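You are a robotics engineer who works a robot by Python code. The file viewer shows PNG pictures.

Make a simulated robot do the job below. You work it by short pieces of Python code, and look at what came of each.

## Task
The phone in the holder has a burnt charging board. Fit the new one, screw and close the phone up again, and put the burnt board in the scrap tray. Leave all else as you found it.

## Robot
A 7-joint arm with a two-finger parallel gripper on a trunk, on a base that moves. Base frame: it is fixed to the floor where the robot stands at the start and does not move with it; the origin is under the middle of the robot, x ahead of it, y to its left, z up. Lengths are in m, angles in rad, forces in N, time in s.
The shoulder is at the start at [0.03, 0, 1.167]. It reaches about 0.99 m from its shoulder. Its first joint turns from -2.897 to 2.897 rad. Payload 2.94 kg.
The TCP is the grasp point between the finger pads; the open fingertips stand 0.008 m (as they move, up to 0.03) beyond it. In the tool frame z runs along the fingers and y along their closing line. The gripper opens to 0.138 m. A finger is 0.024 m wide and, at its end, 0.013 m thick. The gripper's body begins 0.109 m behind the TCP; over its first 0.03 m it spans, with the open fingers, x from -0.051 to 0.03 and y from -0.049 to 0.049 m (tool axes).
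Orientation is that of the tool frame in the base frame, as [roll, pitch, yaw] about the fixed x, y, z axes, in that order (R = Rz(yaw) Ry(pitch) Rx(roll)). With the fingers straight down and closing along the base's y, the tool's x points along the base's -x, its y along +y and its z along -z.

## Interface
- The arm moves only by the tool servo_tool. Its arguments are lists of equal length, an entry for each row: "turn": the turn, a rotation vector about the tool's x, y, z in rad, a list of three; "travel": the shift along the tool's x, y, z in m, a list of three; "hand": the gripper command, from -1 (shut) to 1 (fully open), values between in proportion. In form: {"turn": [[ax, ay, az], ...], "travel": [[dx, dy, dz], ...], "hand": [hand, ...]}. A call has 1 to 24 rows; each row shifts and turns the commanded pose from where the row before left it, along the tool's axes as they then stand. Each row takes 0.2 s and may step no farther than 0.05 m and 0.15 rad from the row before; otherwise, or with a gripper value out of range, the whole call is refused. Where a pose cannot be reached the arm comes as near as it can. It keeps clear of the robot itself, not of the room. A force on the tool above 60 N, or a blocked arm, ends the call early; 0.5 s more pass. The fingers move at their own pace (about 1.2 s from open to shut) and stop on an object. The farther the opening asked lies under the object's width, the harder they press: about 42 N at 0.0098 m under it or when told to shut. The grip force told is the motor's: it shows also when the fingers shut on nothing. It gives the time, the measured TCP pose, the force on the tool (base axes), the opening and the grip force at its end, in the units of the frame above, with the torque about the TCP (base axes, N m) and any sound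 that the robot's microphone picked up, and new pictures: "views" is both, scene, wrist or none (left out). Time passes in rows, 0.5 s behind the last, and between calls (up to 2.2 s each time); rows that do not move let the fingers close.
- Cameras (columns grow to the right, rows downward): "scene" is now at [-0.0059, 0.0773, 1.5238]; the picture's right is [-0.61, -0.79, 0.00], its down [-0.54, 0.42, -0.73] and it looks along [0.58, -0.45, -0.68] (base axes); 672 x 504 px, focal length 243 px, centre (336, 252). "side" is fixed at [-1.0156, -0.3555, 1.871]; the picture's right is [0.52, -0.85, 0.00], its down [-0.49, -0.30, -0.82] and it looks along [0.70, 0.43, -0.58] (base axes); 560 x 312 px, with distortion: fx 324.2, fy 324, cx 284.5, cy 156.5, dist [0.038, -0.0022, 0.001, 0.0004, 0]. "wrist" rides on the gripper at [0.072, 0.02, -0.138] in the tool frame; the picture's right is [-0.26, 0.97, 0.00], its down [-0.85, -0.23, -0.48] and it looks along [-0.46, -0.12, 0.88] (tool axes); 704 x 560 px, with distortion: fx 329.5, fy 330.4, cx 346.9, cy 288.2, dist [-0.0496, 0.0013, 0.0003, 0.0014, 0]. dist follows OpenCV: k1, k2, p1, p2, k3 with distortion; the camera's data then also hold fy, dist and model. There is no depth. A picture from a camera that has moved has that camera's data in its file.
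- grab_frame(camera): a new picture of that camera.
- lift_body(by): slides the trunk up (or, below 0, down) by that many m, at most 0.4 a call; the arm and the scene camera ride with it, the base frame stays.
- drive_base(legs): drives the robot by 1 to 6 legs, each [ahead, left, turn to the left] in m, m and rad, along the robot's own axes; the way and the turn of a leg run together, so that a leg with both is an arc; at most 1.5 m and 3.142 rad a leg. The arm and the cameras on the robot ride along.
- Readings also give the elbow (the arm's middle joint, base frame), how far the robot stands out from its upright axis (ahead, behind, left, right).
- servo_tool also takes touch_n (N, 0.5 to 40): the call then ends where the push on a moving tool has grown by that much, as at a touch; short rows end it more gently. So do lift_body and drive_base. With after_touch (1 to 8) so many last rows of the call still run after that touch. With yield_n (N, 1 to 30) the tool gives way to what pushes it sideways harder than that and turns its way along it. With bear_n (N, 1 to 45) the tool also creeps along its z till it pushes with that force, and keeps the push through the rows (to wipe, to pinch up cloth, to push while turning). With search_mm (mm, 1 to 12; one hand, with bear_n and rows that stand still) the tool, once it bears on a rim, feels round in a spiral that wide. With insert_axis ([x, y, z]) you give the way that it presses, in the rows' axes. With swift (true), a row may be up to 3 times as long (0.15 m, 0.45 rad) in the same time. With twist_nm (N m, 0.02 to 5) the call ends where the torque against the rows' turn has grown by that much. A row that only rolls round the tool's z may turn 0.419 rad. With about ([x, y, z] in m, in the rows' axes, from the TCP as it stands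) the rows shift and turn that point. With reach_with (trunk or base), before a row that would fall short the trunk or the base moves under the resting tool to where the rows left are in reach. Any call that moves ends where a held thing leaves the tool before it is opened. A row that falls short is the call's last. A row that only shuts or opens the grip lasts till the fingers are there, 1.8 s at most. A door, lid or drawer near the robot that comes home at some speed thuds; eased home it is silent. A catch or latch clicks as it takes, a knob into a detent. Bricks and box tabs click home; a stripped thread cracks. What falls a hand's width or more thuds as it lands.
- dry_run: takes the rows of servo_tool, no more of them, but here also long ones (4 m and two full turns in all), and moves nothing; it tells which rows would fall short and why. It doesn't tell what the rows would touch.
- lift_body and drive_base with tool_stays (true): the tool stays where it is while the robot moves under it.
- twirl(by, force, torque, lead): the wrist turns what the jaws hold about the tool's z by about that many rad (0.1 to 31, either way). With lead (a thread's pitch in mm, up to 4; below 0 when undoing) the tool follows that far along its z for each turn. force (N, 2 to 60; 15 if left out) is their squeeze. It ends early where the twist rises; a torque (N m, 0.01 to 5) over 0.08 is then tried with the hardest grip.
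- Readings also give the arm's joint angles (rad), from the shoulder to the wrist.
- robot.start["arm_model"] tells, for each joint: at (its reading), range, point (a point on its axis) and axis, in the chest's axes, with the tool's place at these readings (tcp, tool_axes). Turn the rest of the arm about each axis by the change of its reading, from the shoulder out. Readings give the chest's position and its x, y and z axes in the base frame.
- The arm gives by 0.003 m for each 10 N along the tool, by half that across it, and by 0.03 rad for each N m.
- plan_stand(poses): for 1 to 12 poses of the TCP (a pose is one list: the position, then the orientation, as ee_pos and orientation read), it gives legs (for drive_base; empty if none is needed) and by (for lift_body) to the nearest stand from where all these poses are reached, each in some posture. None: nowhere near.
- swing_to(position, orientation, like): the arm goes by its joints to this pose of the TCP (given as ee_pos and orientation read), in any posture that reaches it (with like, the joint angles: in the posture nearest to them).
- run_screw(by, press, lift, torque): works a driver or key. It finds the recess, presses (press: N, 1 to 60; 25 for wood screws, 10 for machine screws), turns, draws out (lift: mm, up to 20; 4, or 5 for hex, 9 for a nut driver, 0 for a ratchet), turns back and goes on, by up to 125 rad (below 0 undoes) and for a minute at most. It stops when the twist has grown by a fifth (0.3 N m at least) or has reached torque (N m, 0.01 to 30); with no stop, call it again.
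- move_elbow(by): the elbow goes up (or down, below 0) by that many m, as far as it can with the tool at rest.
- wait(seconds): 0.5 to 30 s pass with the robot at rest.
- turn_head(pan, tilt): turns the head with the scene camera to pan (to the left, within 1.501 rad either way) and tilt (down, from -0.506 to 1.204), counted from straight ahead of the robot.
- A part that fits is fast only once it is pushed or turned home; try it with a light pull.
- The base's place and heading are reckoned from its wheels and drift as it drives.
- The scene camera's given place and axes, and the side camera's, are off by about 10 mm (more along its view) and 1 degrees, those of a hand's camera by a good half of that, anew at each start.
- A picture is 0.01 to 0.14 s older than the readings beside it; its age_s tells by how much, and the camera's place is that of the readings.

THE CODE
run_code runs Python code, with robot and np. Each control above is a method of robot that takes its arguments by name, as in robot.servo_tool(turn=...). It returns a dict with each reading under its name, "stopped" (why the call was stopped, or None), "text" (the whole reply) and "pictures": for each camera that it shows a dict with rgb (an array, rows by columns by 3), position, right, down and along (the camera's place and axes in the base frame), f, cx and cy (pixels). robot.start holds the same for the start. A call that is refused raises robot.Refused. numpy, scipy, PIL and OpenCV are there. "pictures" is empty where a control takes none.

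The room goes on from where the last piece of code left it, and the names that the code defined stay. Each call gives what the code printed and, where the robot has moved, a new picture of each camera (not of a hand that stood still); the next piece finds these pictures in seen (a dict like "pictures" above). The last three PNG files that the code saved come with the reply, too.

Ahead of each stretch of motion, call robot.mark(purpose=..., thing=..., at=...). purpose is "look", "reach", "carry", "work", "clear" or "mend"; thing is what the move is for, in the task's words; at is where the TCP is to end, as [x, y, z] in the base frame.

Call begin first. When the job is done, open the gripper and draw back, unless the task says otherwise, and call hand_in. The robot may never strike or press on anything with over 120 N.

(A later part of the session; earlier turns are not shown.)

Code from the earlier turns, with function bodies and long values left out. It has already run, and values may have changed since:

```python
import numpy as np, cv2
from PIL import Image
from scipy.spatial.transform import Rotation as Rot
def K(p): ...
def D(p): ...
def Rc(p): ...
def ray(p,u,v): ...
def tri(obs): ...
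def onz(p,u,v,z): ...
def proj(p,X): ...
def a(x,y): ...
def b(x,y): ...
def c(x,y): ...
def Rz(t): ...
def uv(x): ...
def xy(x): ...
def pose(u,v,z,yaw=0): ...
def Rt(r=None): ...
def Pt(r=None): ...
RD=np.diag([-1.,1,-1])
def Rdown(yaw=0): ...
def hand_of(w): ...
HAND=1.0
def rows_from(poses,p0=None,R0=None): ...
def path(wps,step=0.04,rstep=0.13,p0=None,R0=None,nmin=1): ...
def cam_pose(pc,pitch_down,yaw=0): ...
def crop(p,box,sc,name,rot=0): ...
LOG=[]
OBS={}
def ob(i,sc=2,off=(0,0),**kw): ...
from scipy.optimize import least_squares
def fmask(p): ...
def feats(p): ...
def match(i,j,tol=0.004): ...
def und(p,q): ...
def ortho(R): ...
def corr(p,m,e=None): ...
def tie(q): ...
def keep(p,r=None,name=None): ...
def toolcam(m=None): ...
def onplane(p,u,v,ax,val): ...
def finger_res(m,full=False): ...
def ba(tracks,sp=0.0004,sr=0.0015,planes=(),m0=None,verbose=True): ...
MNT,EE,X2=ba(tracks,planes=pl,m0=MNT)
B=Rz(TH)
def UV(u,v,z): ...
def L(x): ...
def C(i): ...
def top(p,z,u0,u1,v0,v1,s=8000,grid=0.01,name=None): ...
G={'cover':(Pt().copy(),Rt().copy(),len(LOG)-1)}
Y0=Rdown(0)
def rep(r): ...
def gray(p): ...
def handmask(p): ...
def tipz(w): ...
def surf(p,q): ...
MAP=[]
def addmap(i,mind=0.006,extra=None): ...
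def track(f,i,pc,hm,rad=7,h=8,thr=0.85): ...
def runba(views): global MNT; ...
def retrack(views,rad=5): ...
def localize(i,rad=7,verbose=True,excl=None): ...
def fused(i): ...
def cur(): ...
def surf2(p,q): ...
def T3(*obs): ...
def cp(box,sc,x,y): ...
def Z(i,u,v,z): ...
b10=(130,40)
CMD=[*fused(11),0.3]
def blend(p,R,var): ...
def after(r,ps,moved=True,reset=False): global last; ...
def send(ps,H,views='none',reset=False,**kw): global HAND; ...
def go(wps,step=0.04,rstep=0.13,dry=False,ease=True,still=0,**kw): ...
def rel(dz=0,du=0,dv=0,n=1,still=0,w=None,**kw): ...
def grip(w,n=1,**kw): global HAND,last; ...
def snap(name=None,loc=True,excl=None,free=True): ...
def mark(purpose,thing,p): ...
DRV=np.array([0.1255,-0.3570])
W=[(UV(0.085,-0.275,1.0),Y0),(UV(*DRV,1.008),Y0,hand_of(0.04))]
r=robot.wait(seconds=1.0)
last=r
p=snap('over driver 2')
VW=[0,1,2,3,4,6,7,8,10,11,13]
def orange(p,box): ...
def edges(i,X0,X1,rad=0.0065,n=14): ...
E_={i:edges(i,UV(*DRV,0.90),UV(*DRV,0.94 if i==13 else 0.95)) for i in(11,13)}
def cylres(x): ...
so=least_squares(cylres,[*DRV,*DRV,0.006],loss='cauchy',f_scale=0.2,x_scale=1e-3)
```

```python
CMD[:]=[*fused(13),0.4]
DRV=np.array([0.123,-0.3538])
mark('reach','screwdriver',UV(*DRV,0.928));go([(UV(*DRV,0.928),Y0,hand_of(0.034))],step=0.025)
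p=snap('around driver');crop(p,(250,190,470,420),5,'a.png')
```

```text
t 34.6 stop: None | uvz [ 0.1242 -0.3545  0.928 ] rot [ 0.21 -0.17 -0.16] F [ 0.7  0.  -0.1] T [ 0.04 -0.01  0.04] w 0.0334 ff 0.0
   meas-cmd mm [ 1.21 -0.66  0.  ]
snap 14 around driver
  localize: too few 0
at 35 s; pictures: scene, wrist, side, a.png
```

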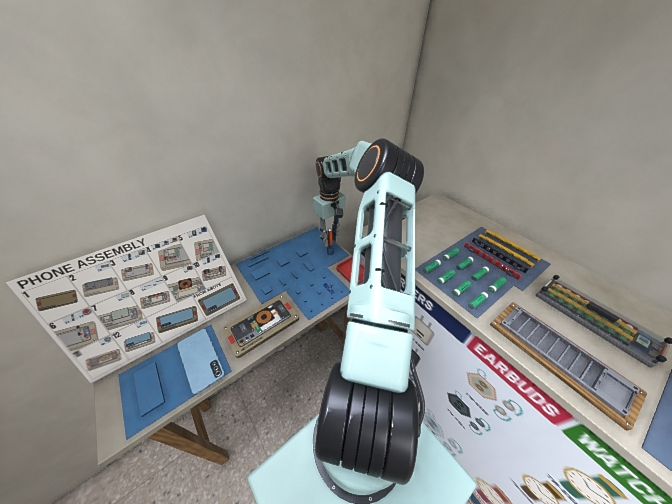

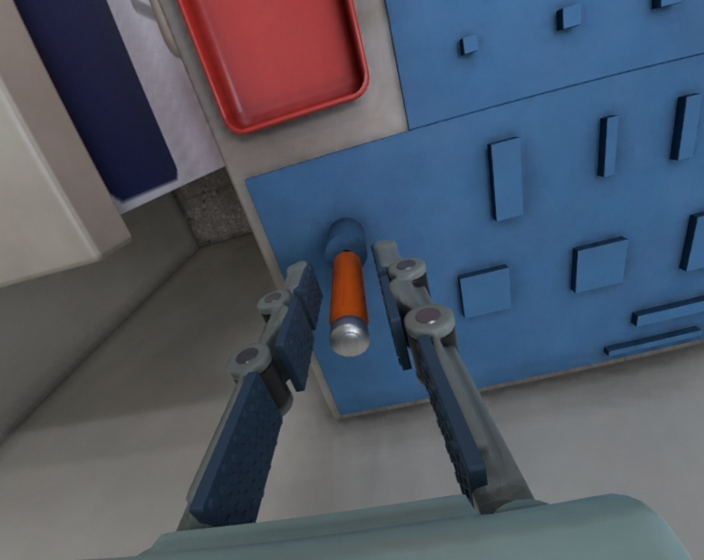

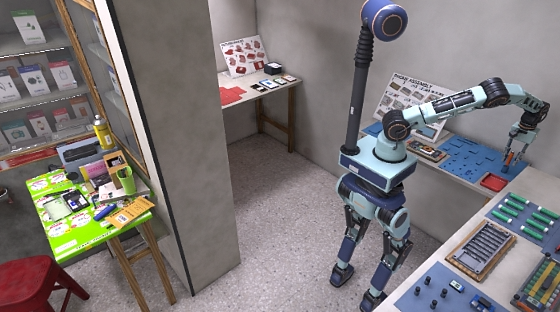

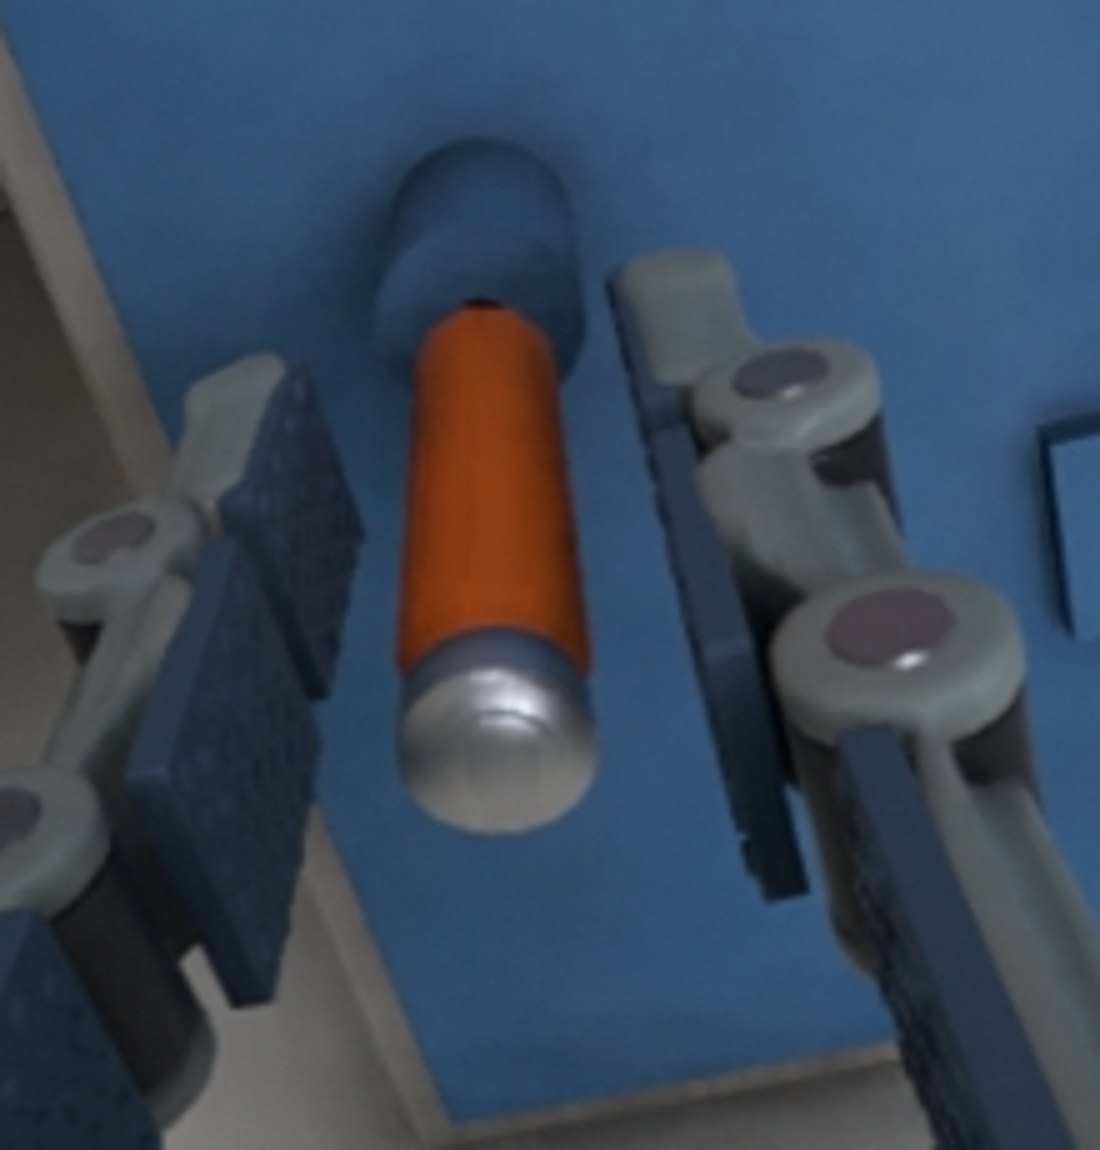

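```python
ob(11,n1=(237,623),n2=(463,563),n3=(918,450),n4=(1167,392),m4=(279,163))
OBS.setdefault('n1',{})[13]=(272.5,163.6);OBS['n1'][14]=(245.3,179.6)
im=LOG[14]['rgb'].copy()
VW=[0,1,2,3,4,6,7,8,10,11,13,14];print(addmap(14,0.003,surf2));retrack(VW,8);Sb=runba(VW);print(EE[13]*1000,EE[14]*1000,L(fused(14)[0]))
o=[(11,*cp((100,325),6,168,922)),(13,*cp((310,180),10,405,757)),(14,*cp((250,190),5,497,745))]
print('cap',T3(*o),T3(*o[1:]))
o=[(11,*cp((100,325),6,522,307)),(13,*cp((310,180),10,388,374)),(14,*cp((250,190),5,480,322))]
print('cup',T3(*o),T3(*o[1:]))
for f in MAP:
    x=L(f['X'])
    if x[1]<-0.11 and f['kind']=='mat' and len(f['obs'])>=3: print(x,sorted(f['obs']),f.get('ok'))
```

```text
268
0 35 | 1 97 | 2 56 | 3 33 | 4 40 | 6 30 | 7 41 | 8 41 | 10 13 | 11 24 | 13 98 | 14 26 | 
mount [-0.0016 -0.0052  0.003   0.0022 -0.0037 -0.0011] sd [0.0008 0.0007 0.0008 0.0002 0.0004 0.0006] z [0.8561 0.8562] med err 0.103 cost 399.8 
cam in tool [ 0.0755  0.0224 -0.1369] {0.0998: array([0.0208, 0.0119]), 0.138: array([0.0058, 0.0118])}
bolts [array([-0.0459,  0.0937,  0.8562]), array([0.046 , 0.0932, 0.8562]), array([-0.0465, -0.0921,  0.8562]), array([ 0.0453, -0.0925,  0.8562])] good 77
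[ 0.6423 -0.3193 -1.0552 -0.1289 -0.0284  0.3044] [-0.2468 -0.1722 -0.5436  0.0699 -0.107   0.0202] [ 0.1242 -0.3547  0.928 ]
cap (array([ 0.1214, -0.352 ,  0.9658]), [0.0004, 0.0002, 0.0002]) (array([ 0.1213, -0.3521,  0.9655]), [0.0, 0.0])
cup (array([ 0.1234, -0.354 ,  0.8781]), [0.0004, 0.0002, 0.0003]) (array([ 0.1229, -0.354 ,  0.8792]), [0.0001, 0.0001])
[-0.0553 -0.1485  0.8455] [1, 3, 4, 6, 10] True
[-0.0525 -0.1864  0.8454] [1, 2, 6, 10] True
[-0.0745 -0.1195  0.8416] [1, 3, 4, 6, 10] True
[-0.0138 -0.1489  0.8459] [1, 2, 3, 10] True
[-0.0151 -0.2031  0.8463] [1, 2, 10] True
[-0.007  -0.1476  0.8462] [1, 2, 3, 10] True
[-0.0056 -0.2017  0.8483] [1, 2, 10] True
[-0.0556 -0.1398  0.8454] [1, 3, 6, 10] True
[-0.0151 -0.2114  0.8463] [1, 2, 10] True
[-0.0055 -0.1534  0.8474] [1, 2, 3, 10] True
[ 0.176  -0.2555  0.8493] [4, 6, 10] True
[-0.0528 -0.2248  0.8461] [1, 2, 3] True
[ 0.127  -0.1341  0.8487] [1, 2, 8] True
[ 0.21   -0.1615  0.8486] [1, 3, 4, 6] True
[ 0.2099 -0.2465  0.8488] [1, 3, 4, 6, 11] False
[ 0.1782 -0.1639  0.846 ] [1, 4, 6] True
[ 0.172  -0.1109  0.8479] [1, 4, 6] True
[ 0.1768 -0.1963  0.8474] [1, 4, 6, 7, 8] True
[ 0.2126 -0.1104  0.851 ] [0, 1, 3] True
[ 0.21   -0.1957  0.85  ] [3, 4, 6] True
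[ 0.0664 -0.1183  0.8427] [11, 12, 13] False
[ 0.0386 -0.145   0.8508] [11, 12, 13] False
[ 0.0665 -0.2997  0.8421] [10, 11, 12, 13] False
[ 0.1727 -0.2566  0.8504] [4, 6, 11] True
[ 0.129  -0.1183  0.8403] [2, 13, 14] False
[ 0.0641 -0.3052  0.8418] [11, 13, 14] True
[ 0.0347 -0.2174  0.845 ] [11, 13, 14] False
[ 0.216  -0.1789  0.8479] [4, 6, 14] True
[ 0.0622 -0.3058  0.8416] [11, 13, 14] True
[ 0.0449 -0.2541  0.8411] [11, 13, 14] True
[ 0.1725 -0.1202  0.8437] [4, 6, 14] True
[ 0.1653 -0.1177  0.8438] [4, 6, 13, 14] False
[ 0.0374 -0.2443  0.845 ] [11, 13, 14] False
[ 0.2279 -0.171   0.845 ] [3, 6, 14] False
[ 0.0468 -0.1532  0.845 ] [10, 11, 13, 14] False
[ 0.0482 -0.149   0.845 ] [10, 13, 14] False
[ 0.0157 -0.2873  0.845 ] [11, 13, 14] False
at 35 s; pictures: none, as the robot has not moved
```

```python
MAP[:]=[f for f in MAP if f.get('ok') or f['kind']=='holder']
CMD[:]=[*fused(14),0.4]
def tilt(du,dv,yaw=0):
    """tool whose up direction is (du,dv,1) in bench axes"""
    return B@Rot.from_rotvec([-dv,du,0]).as_matrix()@Rz(yaw)@RD
Rg=tilt(-0.012,0.003)
mark('reach','screwdriver',UV(0.122,-0.3537,0.926));go([(UV(0.122,-0.3537,0.926),Rg,hand_of(0.022))])
grip(0.0,2)
p=snap('driver gripped',loc=False);G['driver']=(Pt().copy(),Rt().copy(),len(LOG)-1)
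mark('carry','screwdriver',UV(0.122,-0.3537,0.975));rel(0.05,n=4,still=1)
p=snap('driver lifted',loc=False);crop(p,(290,170,420,380),6,'a.png')
```

```text
t 35.4 stop: None | uvz [ 0.1224 -0.355   0.9263] rot [-0.26 -0.52  0.19] F [0.5 0.5 0.1] T [ 0.02 -0.    0.02] w 0.0214 ff 0.1
   meas-cmd mm [ 0.39 -1.32  0.3 ]
t 36.4 stop: None | uvz [ 0.1224 -0.355   0.9261] rot [-0.26 -0.52  0.19] F [0.2 0.4 0.5] T [0.01 0.01 0.03] w 0.0163 ff 42.3
   > mean force: [0.33, 0.04, 0.02]
snap 15 driver gripped
t 37.7 stop: None | uvz [ 0.1224 -0.3538  0.9769] rot [-0.26 -0.52  0.19] F [ 0.9  0.7 -0.9] T [ 0.01  0.   -0.01] w 0.0163 ff 42.2
   meas-cmd mm [0.31 0.34 0.81]
snap 16 driver lifted
at 38 s; pictures: scene, wrist, side, a.png
```

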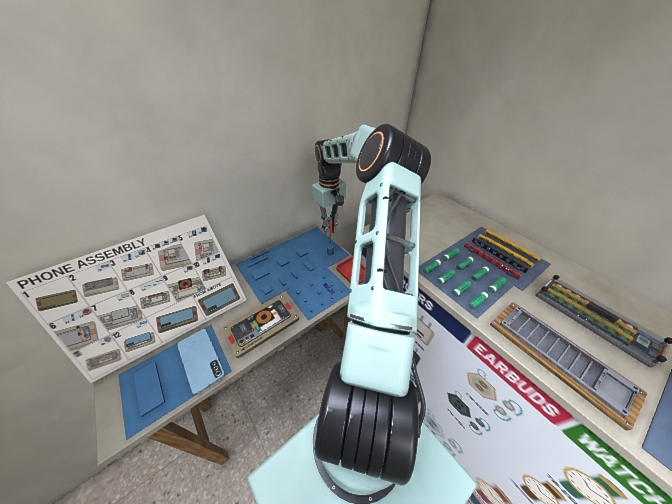

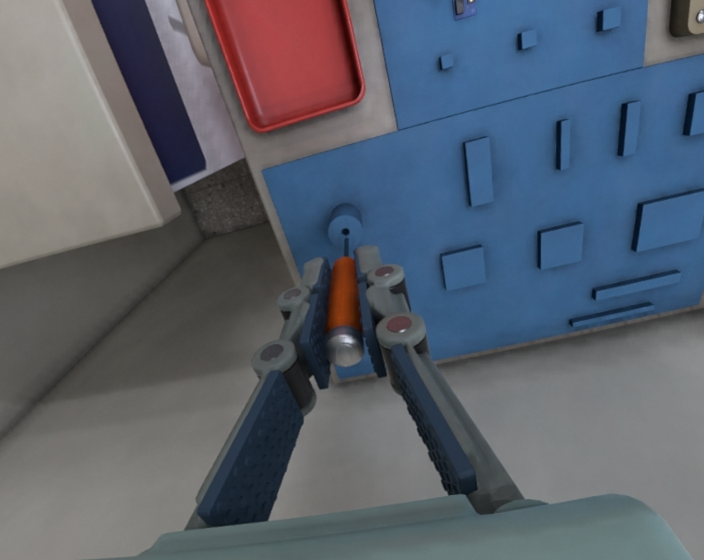

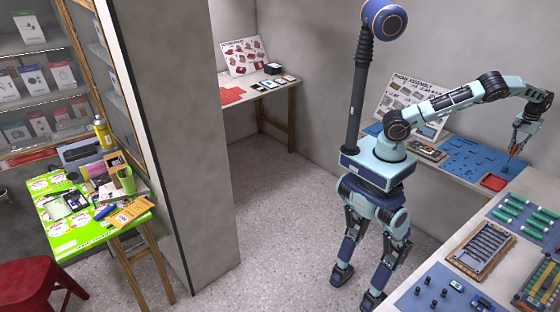

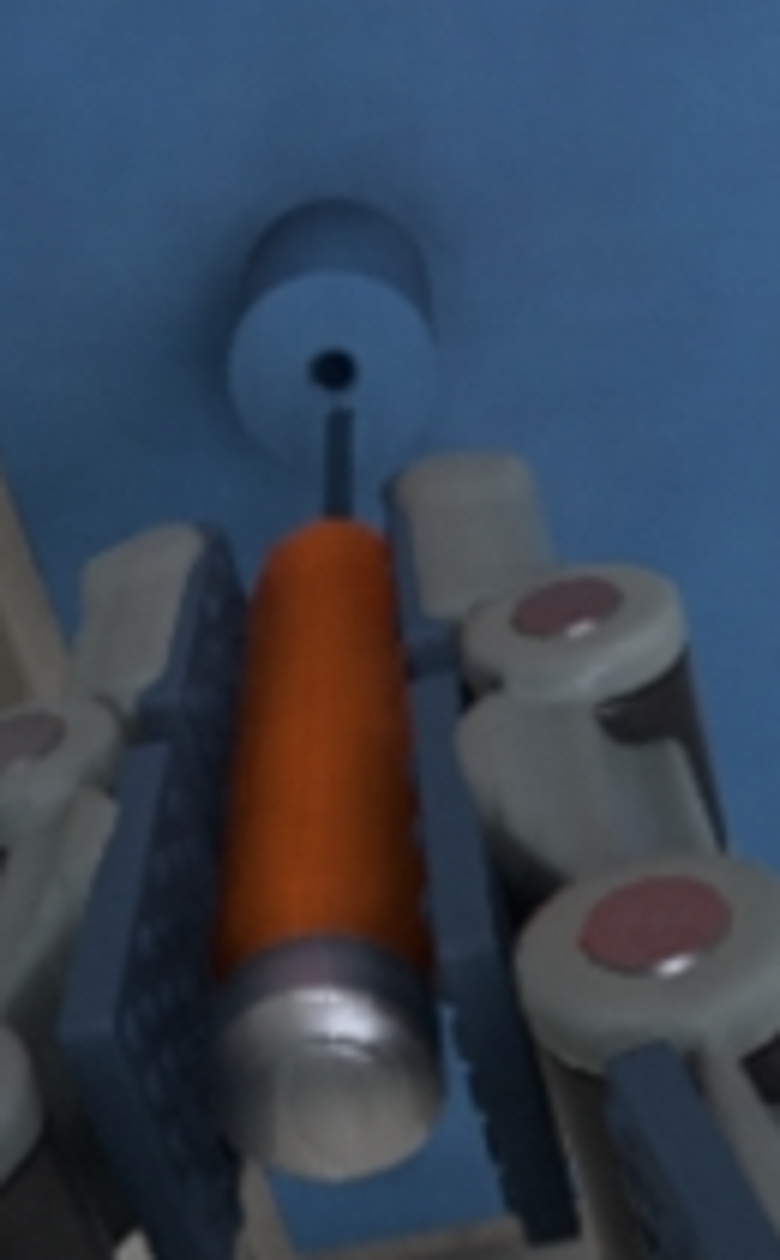

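```python
tc=toolcam();q=cp((290,170),6,341,404)
for z in(0.074,0.078,0.082,0.086): print(onplane(tc,*q,2,z))
print('cap',[onplane(tc,*cp((290,170),6,330,1085),2,z) for z in(-0.038,-0.04)])
print('hole',Z(16,*cp((290,170),6,333,369),0.878))
SCR={'sub_far':np.array([0.0305,-0.0580]),'sub_near':np.array([-0.0313,-0.0579]),'main_near':np.array([-0.0130,0.0336]),'main_far':np.array([0.0304,0.0766])}
TIP=onplane(tc,*q,2,0.080)
def tippose(u,v,z,R): return UV(u,v,z)-R@TIP
W=[(tippose(0.10,-0.28,0.905,Y0),Y0),(tippose(*SCR['sub_far'],0.885,Y0),Y0),(tippose(*SCR['sub_far'],0.875,Y0),Y0)]
mark('carry','screwdriver',W[-1][0]);go(W)
p=snap('tip over sub_far');crop(p,(290,190,410,290),10,'a.png')
```

```text
[0.0032 0.0013 0.074 ]
[0.0019 0.0009 0.078 ]
[0.0005 0.0005 0.082 ]
[-0.0009  0.0001  0.086 ]
cap [array([-0.0018, -0.0002, -0.038 ]), array([-0.0002,  0.0002, -0.04  ])]
hole [ 0.1241 -0.355   0.878 ]
t 40.0 stop: None | uvz [ 0.0299 -0.0576  0.9554] rot [-0.15  0.    0.19] F [ 0.2 -0.3 -0.7] T [-0.05 -0.04 -0.02] w 0.0163 ff 41.6
   meas-cmd mm [-1.72  1.19  0.4 ]
snap 17 tip over sub_far
  loc n=43 med 0.10 TCP [ 0.0304 -0.0581  0.9552] d(mm) [ 0.46 -0.59 -0.25] rot [-0.35 -0.04  0.22]
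   fused-cmd mm [-0.61  0.15  0.  ]
at 40 s; pictures: scene, wrist, side, a.png
```

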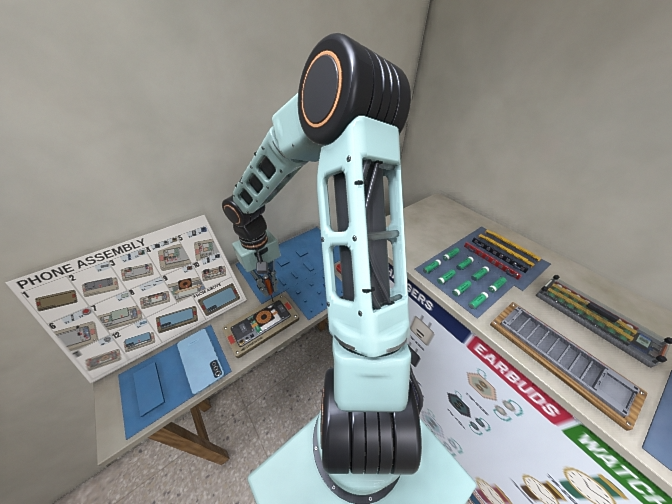

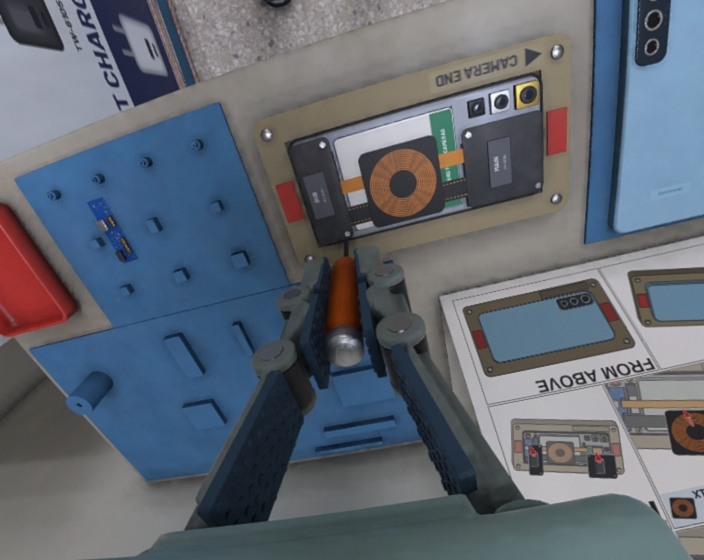

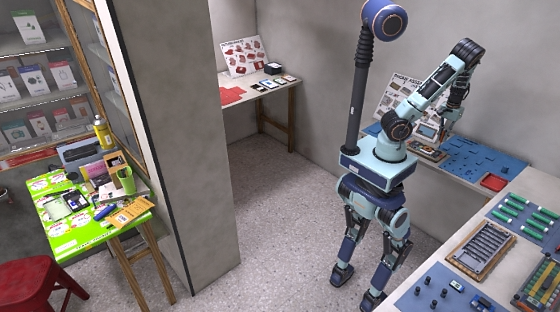

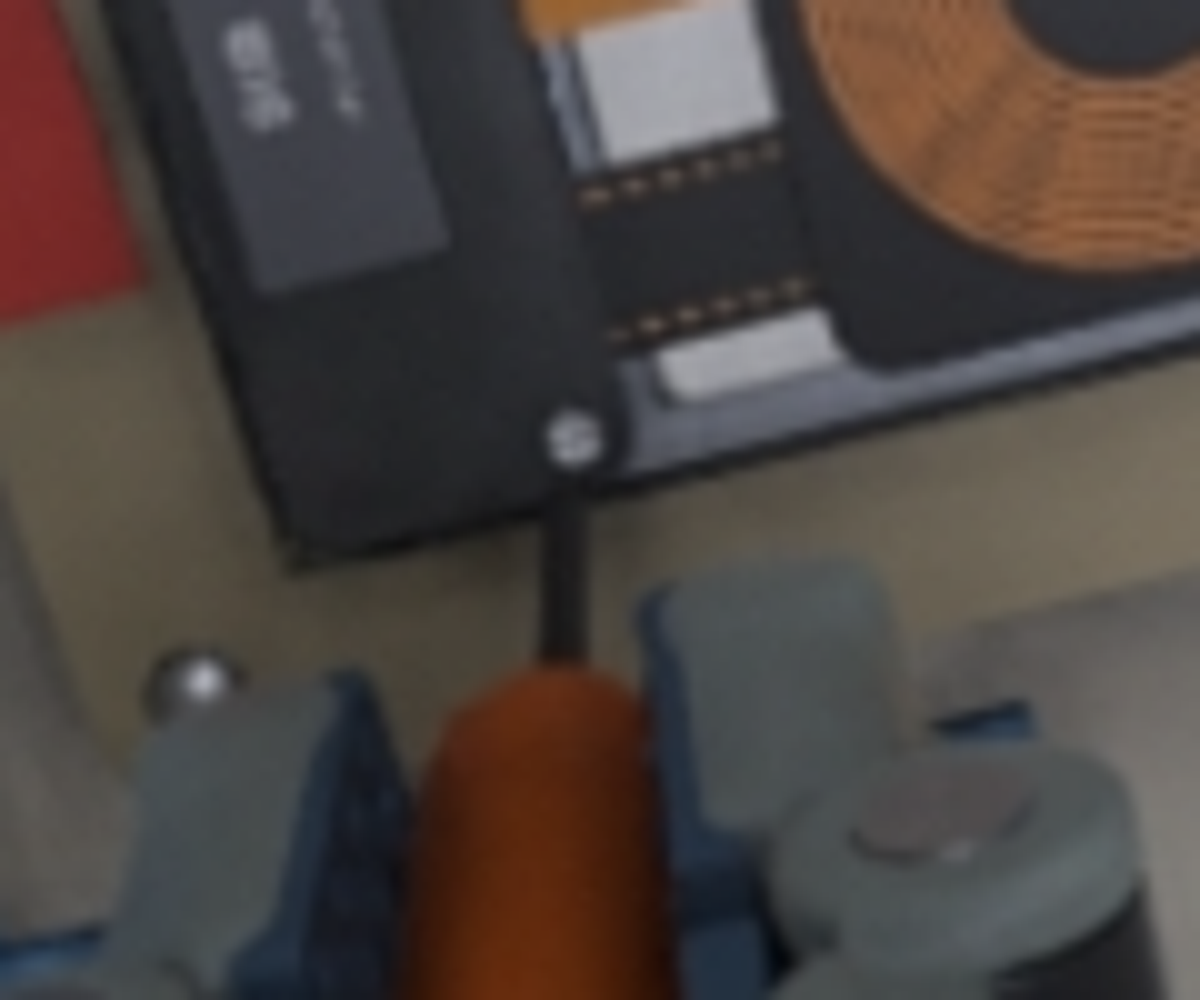

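```python
print(Z(17,*cp((290,190),10,574,438),0.8638))
VW=[0,1,2,3,4,6,7,8,10,11,13,14,17];retrack([17],5);Sb=runba(VW)
o=[(10,*cp(b10,3.3,392,736)),(11,*cp((0,0),2,1126,304)),(17,*cp((290,190),10,574,438))];x,e=T3(*o);print(x,e)
SCR['sub_far']=x[:2]
TIP=np.array([0.0002,0.0003,0.081])
CMD[:]=[(CMD[0]+fused(17)[0])/2,ortho(CMD[1]+fused(17)[1]),0.3]
P_=tippose(*SCR['sub_far'],0.870,Y0)
mark('work','SUB plate screw',P_);go([(P_,Y0)])
r=robot.run_screw(by=-19,press=8);after(r,None);print(r['text'])
p=snap('after undo 1');crop(p,(290,190,410,290),10,'a.png')
```

```text
[ 0.0307 -0.058   0.8638]
17 54 | 
mount [-0.0014 -0.0053  0.0026  0.0022 -0.0037 -0.0011] sd [0.0009 0.0007 0.0008 0.0002 0.0004 0.0006] z [0.8561 0.8561] med err 0.096 cost 185.5 
cam in tool [ 0.0755  0.0224 -0.1369] {0.0998: array([0.0208, 0.0119]), 0.138: array([0.0058, 0.0118])}
bolts [array([-0.0459,  0.0937,  0.8561]), array([0.0461, 0.0933, 0.8561]), array([-0.0465, -0.0922,  0.8561]), array([ 0.0453, -0.0926,  0.8561])] good 75
[ 0.0305 -0.058   0.8638] [0.0001, 0.0004, 0.0002]
t 40.6 stop: None | uvz [ 0.0298 -0.059   0.9498] rot [-0.26 -0.06  0.19] F [ 0.2 -0.4 -0.4] T [0.02 0.01 0.  ] w 0.0163 ff 41.3
   meas-cmd mm [-0.94 -0.68 -1.2 ]
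Traceback (most recent call last):
  File "code33", line 10, in <module>
    r=robot.run_screw(by=-19,press=8);after(r,None);print(r['text'])
Refused: null is not a number from 0 to 20
at 41 s; pictures: scene, wrist, side
```

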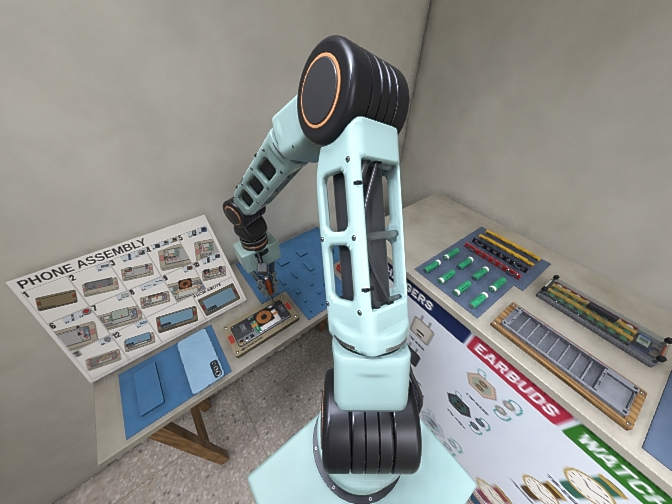

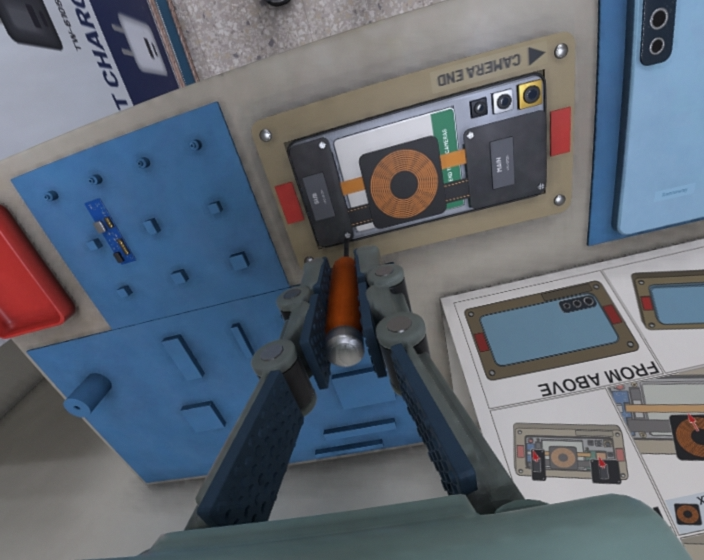

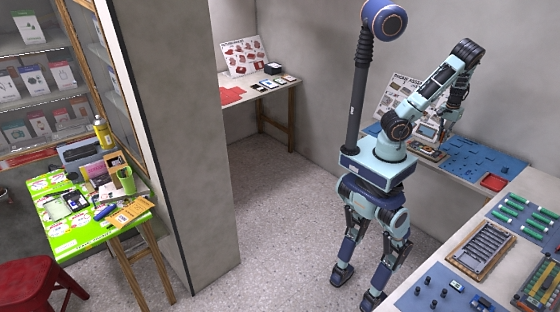

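```python
p=snap('aim sub_far');Pf,Rf=fused(-1);print('tip',L(Pf+Rf@TIP),SCR['sub_far'])
off=L(Pf+Rf@TIP)[:2]-SCR['sub_far']
if np.linalg.norm(off)<0.0016:
    r=robot.run_screw(by=-19,press=8,lift=4,torque=0.5);after(r,None);print(r['text'])
    p=snap('after undo 1')
crop(p,(290,190,410,290),10,'a.png')
```

```text
snap 18 aim sub_far
  loc n=42 med 0.09 TCP [ 0.0305 -0.0583  0.9515] d(mm) [0.73 0.64 1.69] rot [-0.35 -0.08  0.25]
   fused-cmd mm [0.02 0.13 0.79]
tip [ 0.0304 -0.0585  0.8705] [ 0.0305 -0.058 ]
t 103.1 stop: None | uvz [ 0.0338 -0.0579  0.9501] rot [  -0.38    0.57 -177.26] F [ 0.6 -0.5  0.8] T [-0.02 -0.04  0.  ] w 0.0163 ff 41.9
   > turned: -1.588
clock: 103.1
ee_pos: [0.6751, -0.3044, 0.9501]
orientation: [-3.135, -0.01, -0.249]
wrist_force: [0.4, -0.6, 0.8]
torque: [-0.03, -0.03, 0.0]
width: 0.0163
finger_force: 41.9
joint angles: [0.956, 0.829, 1.14, 1.988, -0.937, 0.97, -2.527]
elbow: [0.3803, -0.3885, 1.4015]
trunk travel left (down, up): [-0.387, 0.066]
robot x, y, heading: [0.2381, -0.1254, -0.299]
stands out: [0.568, 0.283, 0.283, 0.283]
chest position: [0.2372, -0.1256, 1.1659]
chest axes: [[0.9555, -0.2951, 0.0], [0.2951, 0.9555, 0.0], [0.0, 0.0, 1.0]]
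head pan, tilt: [-0.661, 0.749]
turned: -1.588
snap 19 after undo 1
  loc n=10 med 0.26 TCP [ 0.0343 -0.0572  0.9503] d(mm) [0.52 0.76 0.21] rot [  -0.36    0.62 -177.33]
   fused-cmd mm [0.61 0.69 0.45]
at 103 s; pictures: scene, wrist, side, a.png
```

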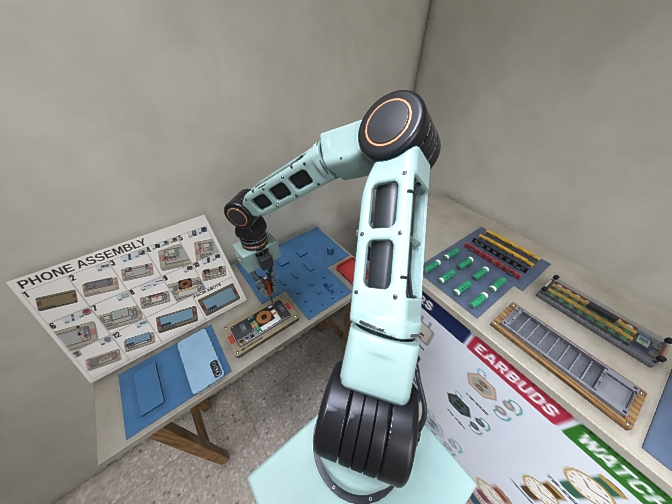

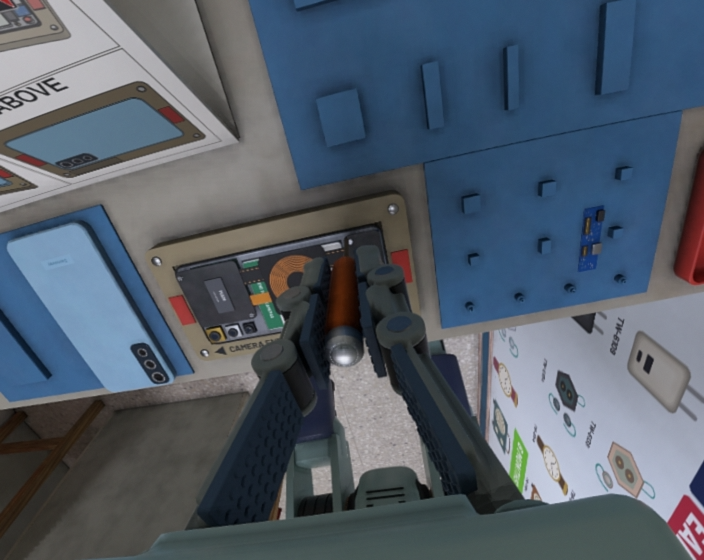

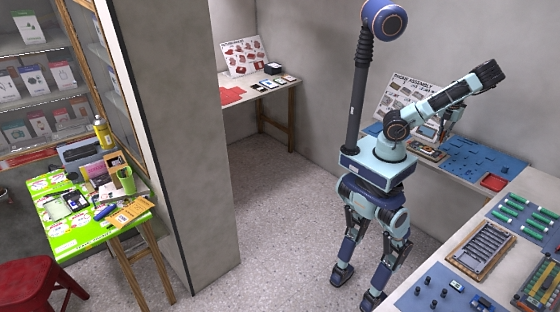

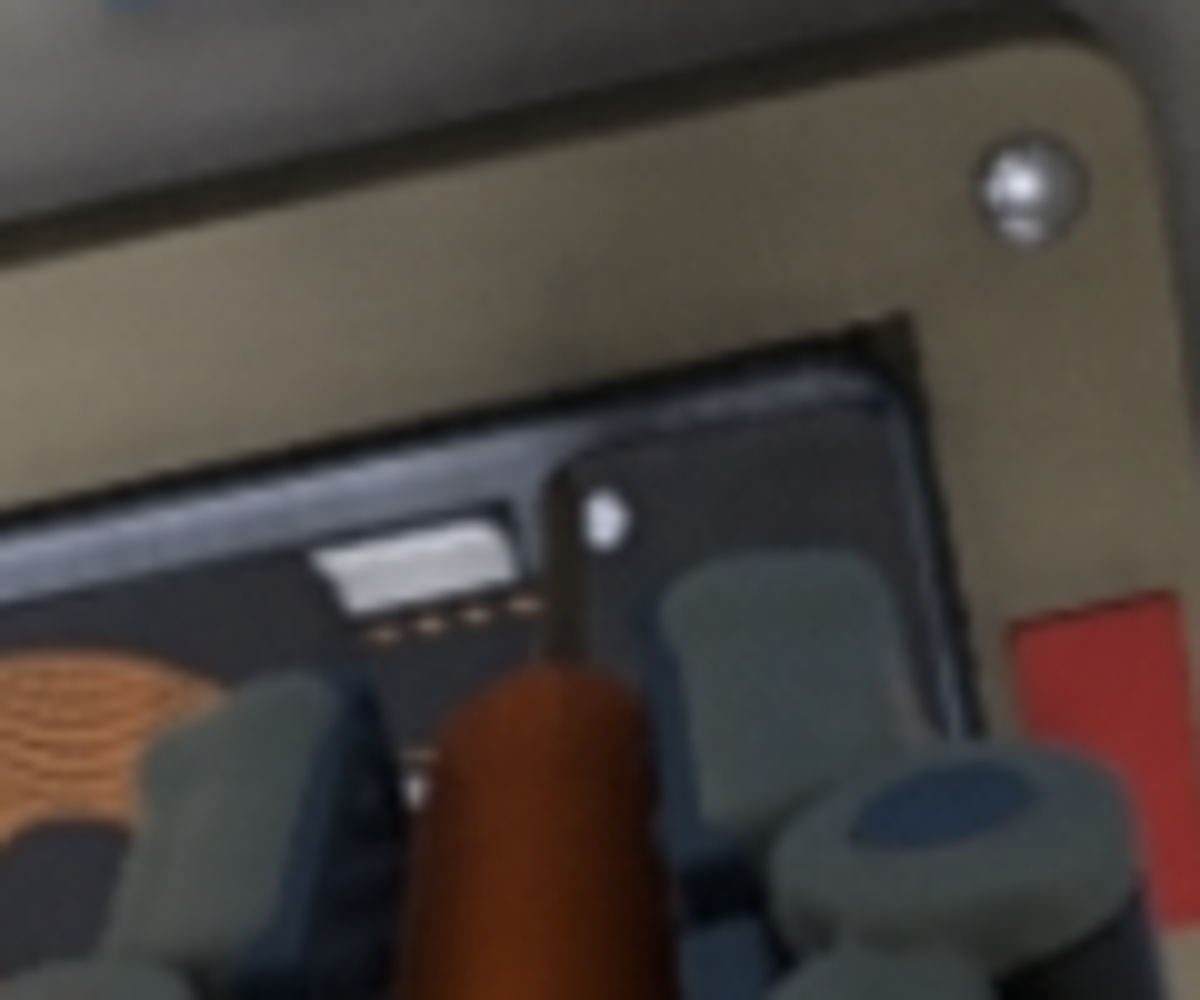

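```python
print({k:v for k,v in r.items() if k not in('text','pictures')})
print('screw',Z(19,*cp((290,190),10,603,520),0.8638))
o=[(10,*cp(b10,3.3,392,736)),(11,*cp((0,0),2,1126,304)),(17,*cp((290,190),10,574,438)),(19,*cp((290,190),10,603,520))];print(T3(*o))
im=np.hstack([top(C(i),0.863,-0.045,0.05,-0.10,-0.03,9000) for i in(18,19)]);Image.fromarray(im).save('a.png')
ims=[cv2.resize(LOG[i]['rgb'][222:262,326:366],None,fx=12,fy=12,interpolation=cv2.INTER_CUBIC) for i in(16,18,19)]
Image.fromarray((255*(np.hstack(ims)/255.)**0.6).astype('u1')).save('b.png')
```

```text
{'stopped': None, 'clock': 103.1, 'ee_pos': [0.6751, -0.3044, 0.9501], 'orientation': [-3.135, -0.01, -0.249], 'wrist_force': [0.4, -0.6, 0.8], 'torque': [-0.03, -0.03, 0.0], 'width': 0.0163, 'finger_force': 41.9, 'joint angles': [0.956, 0.829, 1.14, 1.988, -0.937, 0.97, -2.527], 'elbow': [0.3803, -0.3885, 1.4015], 'trunk travel left (down, up)': [-0.387, 0.066], 'robot x, y, heading': [0.2381, -0.1254, -0.299], 'stands out': [0.568, 0.283, 0.283, 0.283], 'chest position': [0.2372, -0.1256, 1.1659], 'chest axes': [[0.9555, -0.2951, 0.0], [0.2951, 0.9555, 0.0], [0.0, 0.0, 1.0]], 'head pan, tilt': [-0.661, 0.749], 'turned': -1.588}
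screw [ 0.0303 -0.0583  0.8638]
(array([ 0.0304, -0.0581,  0.8639]), [0.0002, 0.0003, 0.0003, 0.0003])
at 103 s; pictures: a.png, b.png
```

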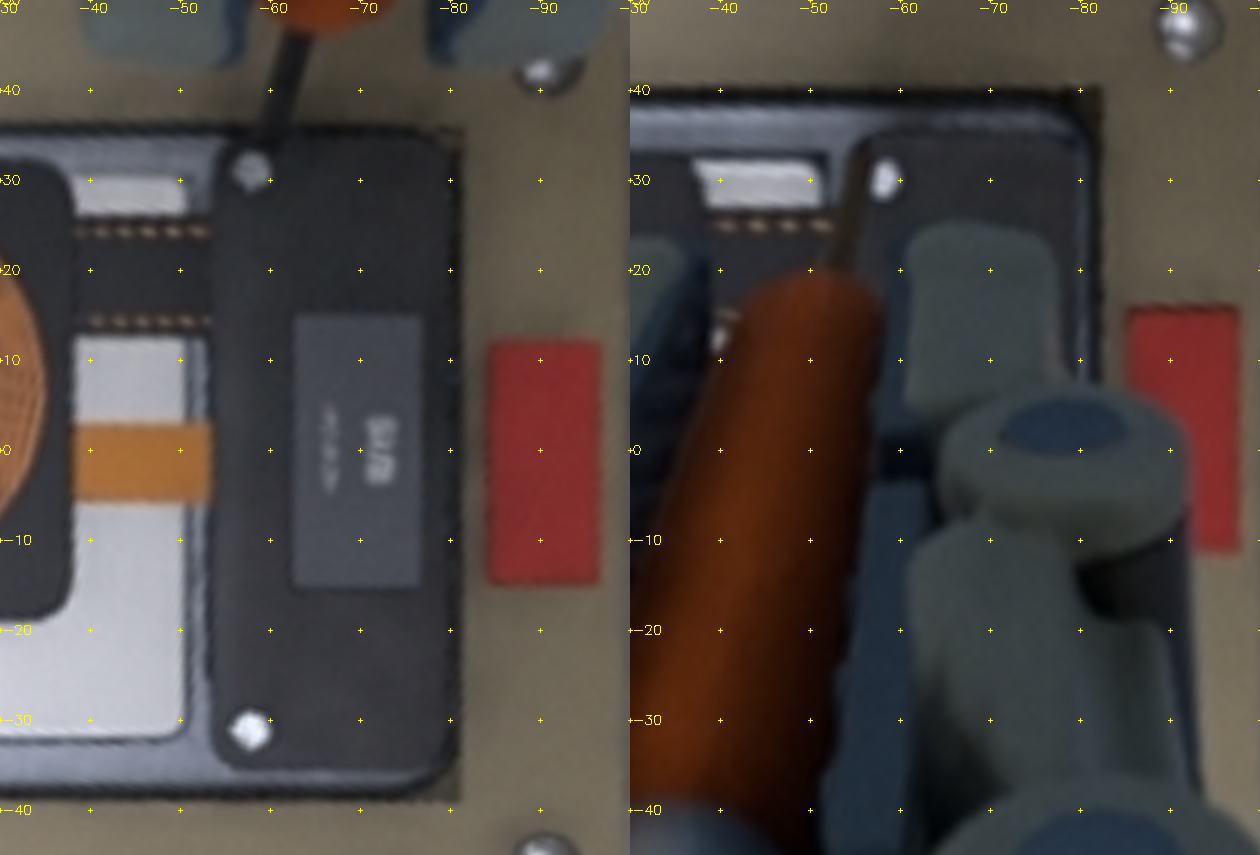

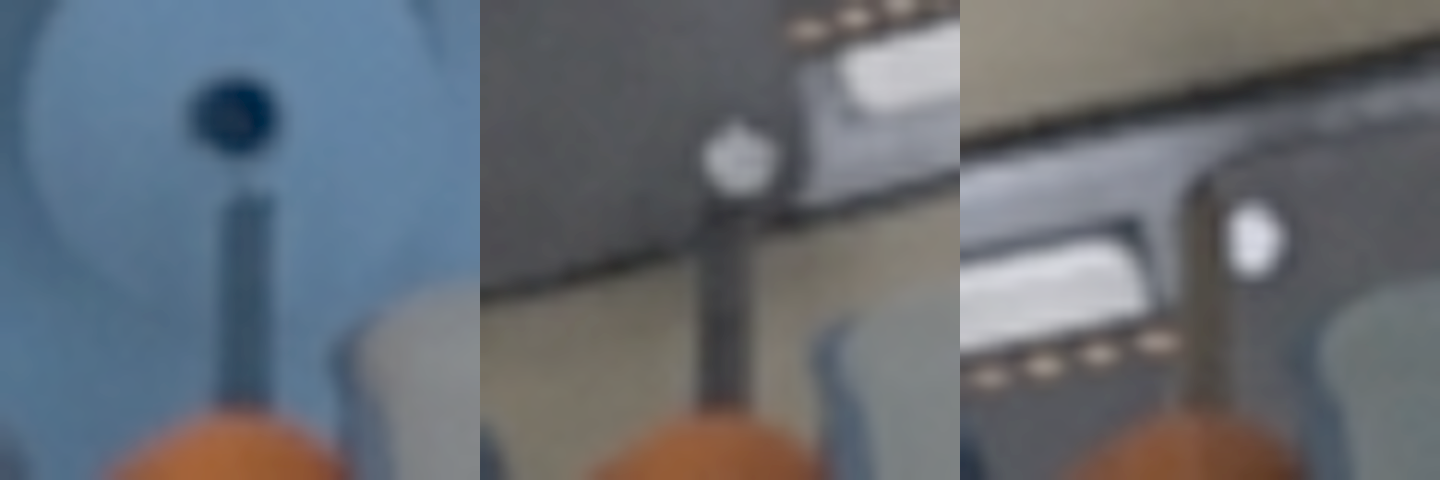

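```python
def yaw_of(R): 
    M=B.T@R@RD;return np.arctan2(M[1,0],M[0,0])
def allow(r=None):
    import re
    m=re.search(r"tool's z of: \[([-\d.]+), ([-\d.]+)\]",(r or last)['text']);return (float(m[1]),float(m[2])) if m else None
def rolls(p,R,ang,step=0.41):
    n=int(np.ceil(abs(ang)/step));return [(p,R@Rz(ang*(k+1)/n)) for k in range(n)]
def send(ps,H,views='none',reset=False,**kw):
    global HAND
    T,V=rows_from(ps,CMD[0],CMD[1])
    T=[[0. if abs(x)<1e-9 else x for x in t] for t in T];V=[[0. if abs(x)<1e-9 else x for x in t] for t in V]
    r=robot.servo_tool(turn=T,travel=V,hand=[float(x) for x in H],views=views,**kw);HAND=H[-1];after(r,ps,reset=reset);return r
CMD[:]=[(Pt()+fused(19)[0])/2,ortho(Rt()+fused(19)[1]),0.6]
SCR['sub_far']=np.array([0.0304,-0.0581]);TIP=np.array([-0.0002,0.0002,0.083])
Ra=Rdown(yaw_of(CMD[1]));Rb=Ra@Rz(4.9)
P_=tippose(*SCR['sub_far'],0.868,Rb)
mark('mend','SUB plate screw',P_)
ps=[(P_,Ra)]+rolls(P_,Ra,4.9);ps+=[ps[-1]];r=send(ps,[HAND]*len(ps));print(r['joint angles'],allow())
p=snap('aim');Pf,Rf=fused(-1);print('tip',L(Pf+Rf@TIP),SCR['sub_far'])
def tipview(idx,name='a.png'):
    ims=[cv2.resize(LOG[i]['rgb'][218:262,326:366],None,fx=11,fy=11,interpolation=cv2.INTER_CUBIC) for i in idx]
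    Image.fromarray((255*(np.hstack(ims)/255.)**0.65).astype('u1')).save(name)
tipview([-1])
```

```text
t 106.4 stop: None | uvz [ 0.0314 -0.0575  0.9516] rot [ -0.03  -0.11 -98.08] F [ 1.  -0.3 -0.4] T [-0.    0.01  0.01] w 0.0163 ff 41.7
   meas-cmd mm [1.17 0.35 0.6 ]
[0.122, 0.468, 0.038, 1.991, -0.033, 0.682, 1.646] (2.269, -5.585)
snap 20 aim
  loc n=36 med 0.15 TCP [ 0.031  -0.0572  0.9519] d(mm) [-0.38  0.28  0.28] rot [  0.05  -0.19 -98.1 ]
   fused-cmd mm [0.34 0.5  0.64]
tip [ 0.0312 -0.0577  0.8689] [ 0.0304 -0.0581]
at 106 s; pictures: scene, wrist, side, a.png
```

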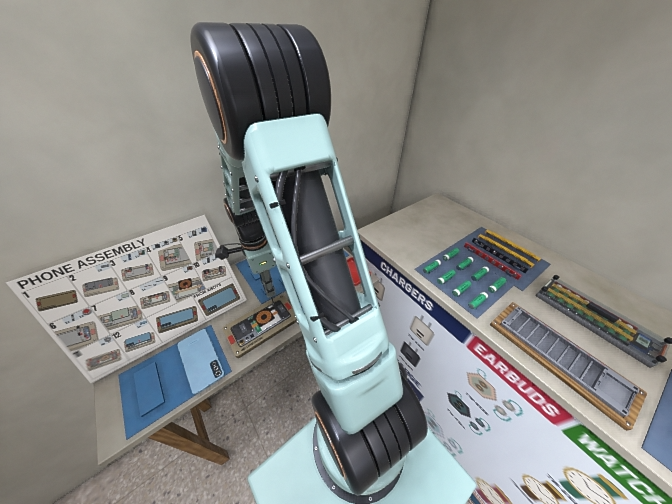

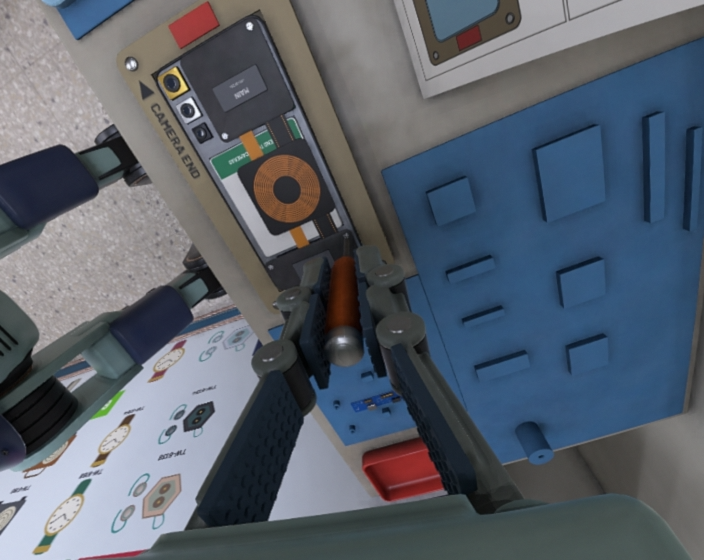

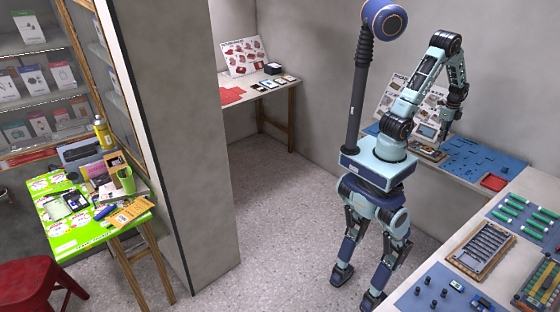

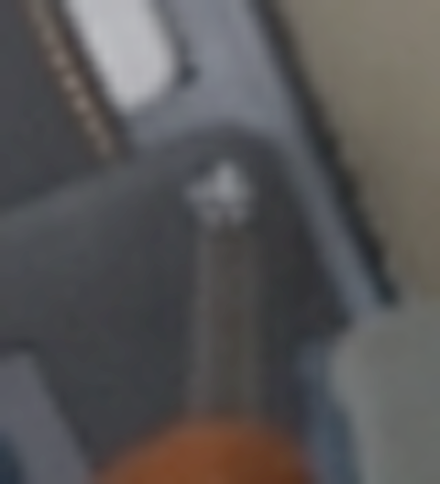

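```python
mark('work','SUB plate screw',tippose(*SCR['sub_far'],0.863,Rb))
ps=[(CMD[0]+B@np.array([-0.0008,-0.0004,-0.001]),CMD[1])];ps+=[(ps[0][0]+[0,0,-0.001*k],CMD[1]) for k in range(1,11)]
r=send(ps,[HAND]*len(ps),touch_n=2.5)
p=snap('touch');Pf,Rf=fused(-1);print('tip',L(Pf+Rf@TIP),SCR['sub_far'])
tipview([16,-2,-1])
```

```text
t 108.4 stop: stopped in row 8: the force on the tool changed by as much as was asked; the commanded pose now lies on the row's line, as far along as the tool got | uvz [ 0.0284 -0.0578  0.9475] rot [  0.09  -0.11 -98.08] F [-0.   0.7  0.7] T [ 0.02 -0.04 -0.03] w 0.0163 ff 41.4
snap 21 touch
  loc n=36 med 0.15 TCP [ 0.0285 -0.0575  0.947 ] d(mm) [ 0.19  0.35 -0.46] rot [  0.11  -0.19 -98.12]
   fused-cmd mm [-1.34  0.66 -0.46]
tip [ 0.0288 -0.058   0.864 ] [ 0.0304 -0.0581]
at 108 s; pictures: scene, wrist, side, a.png
```

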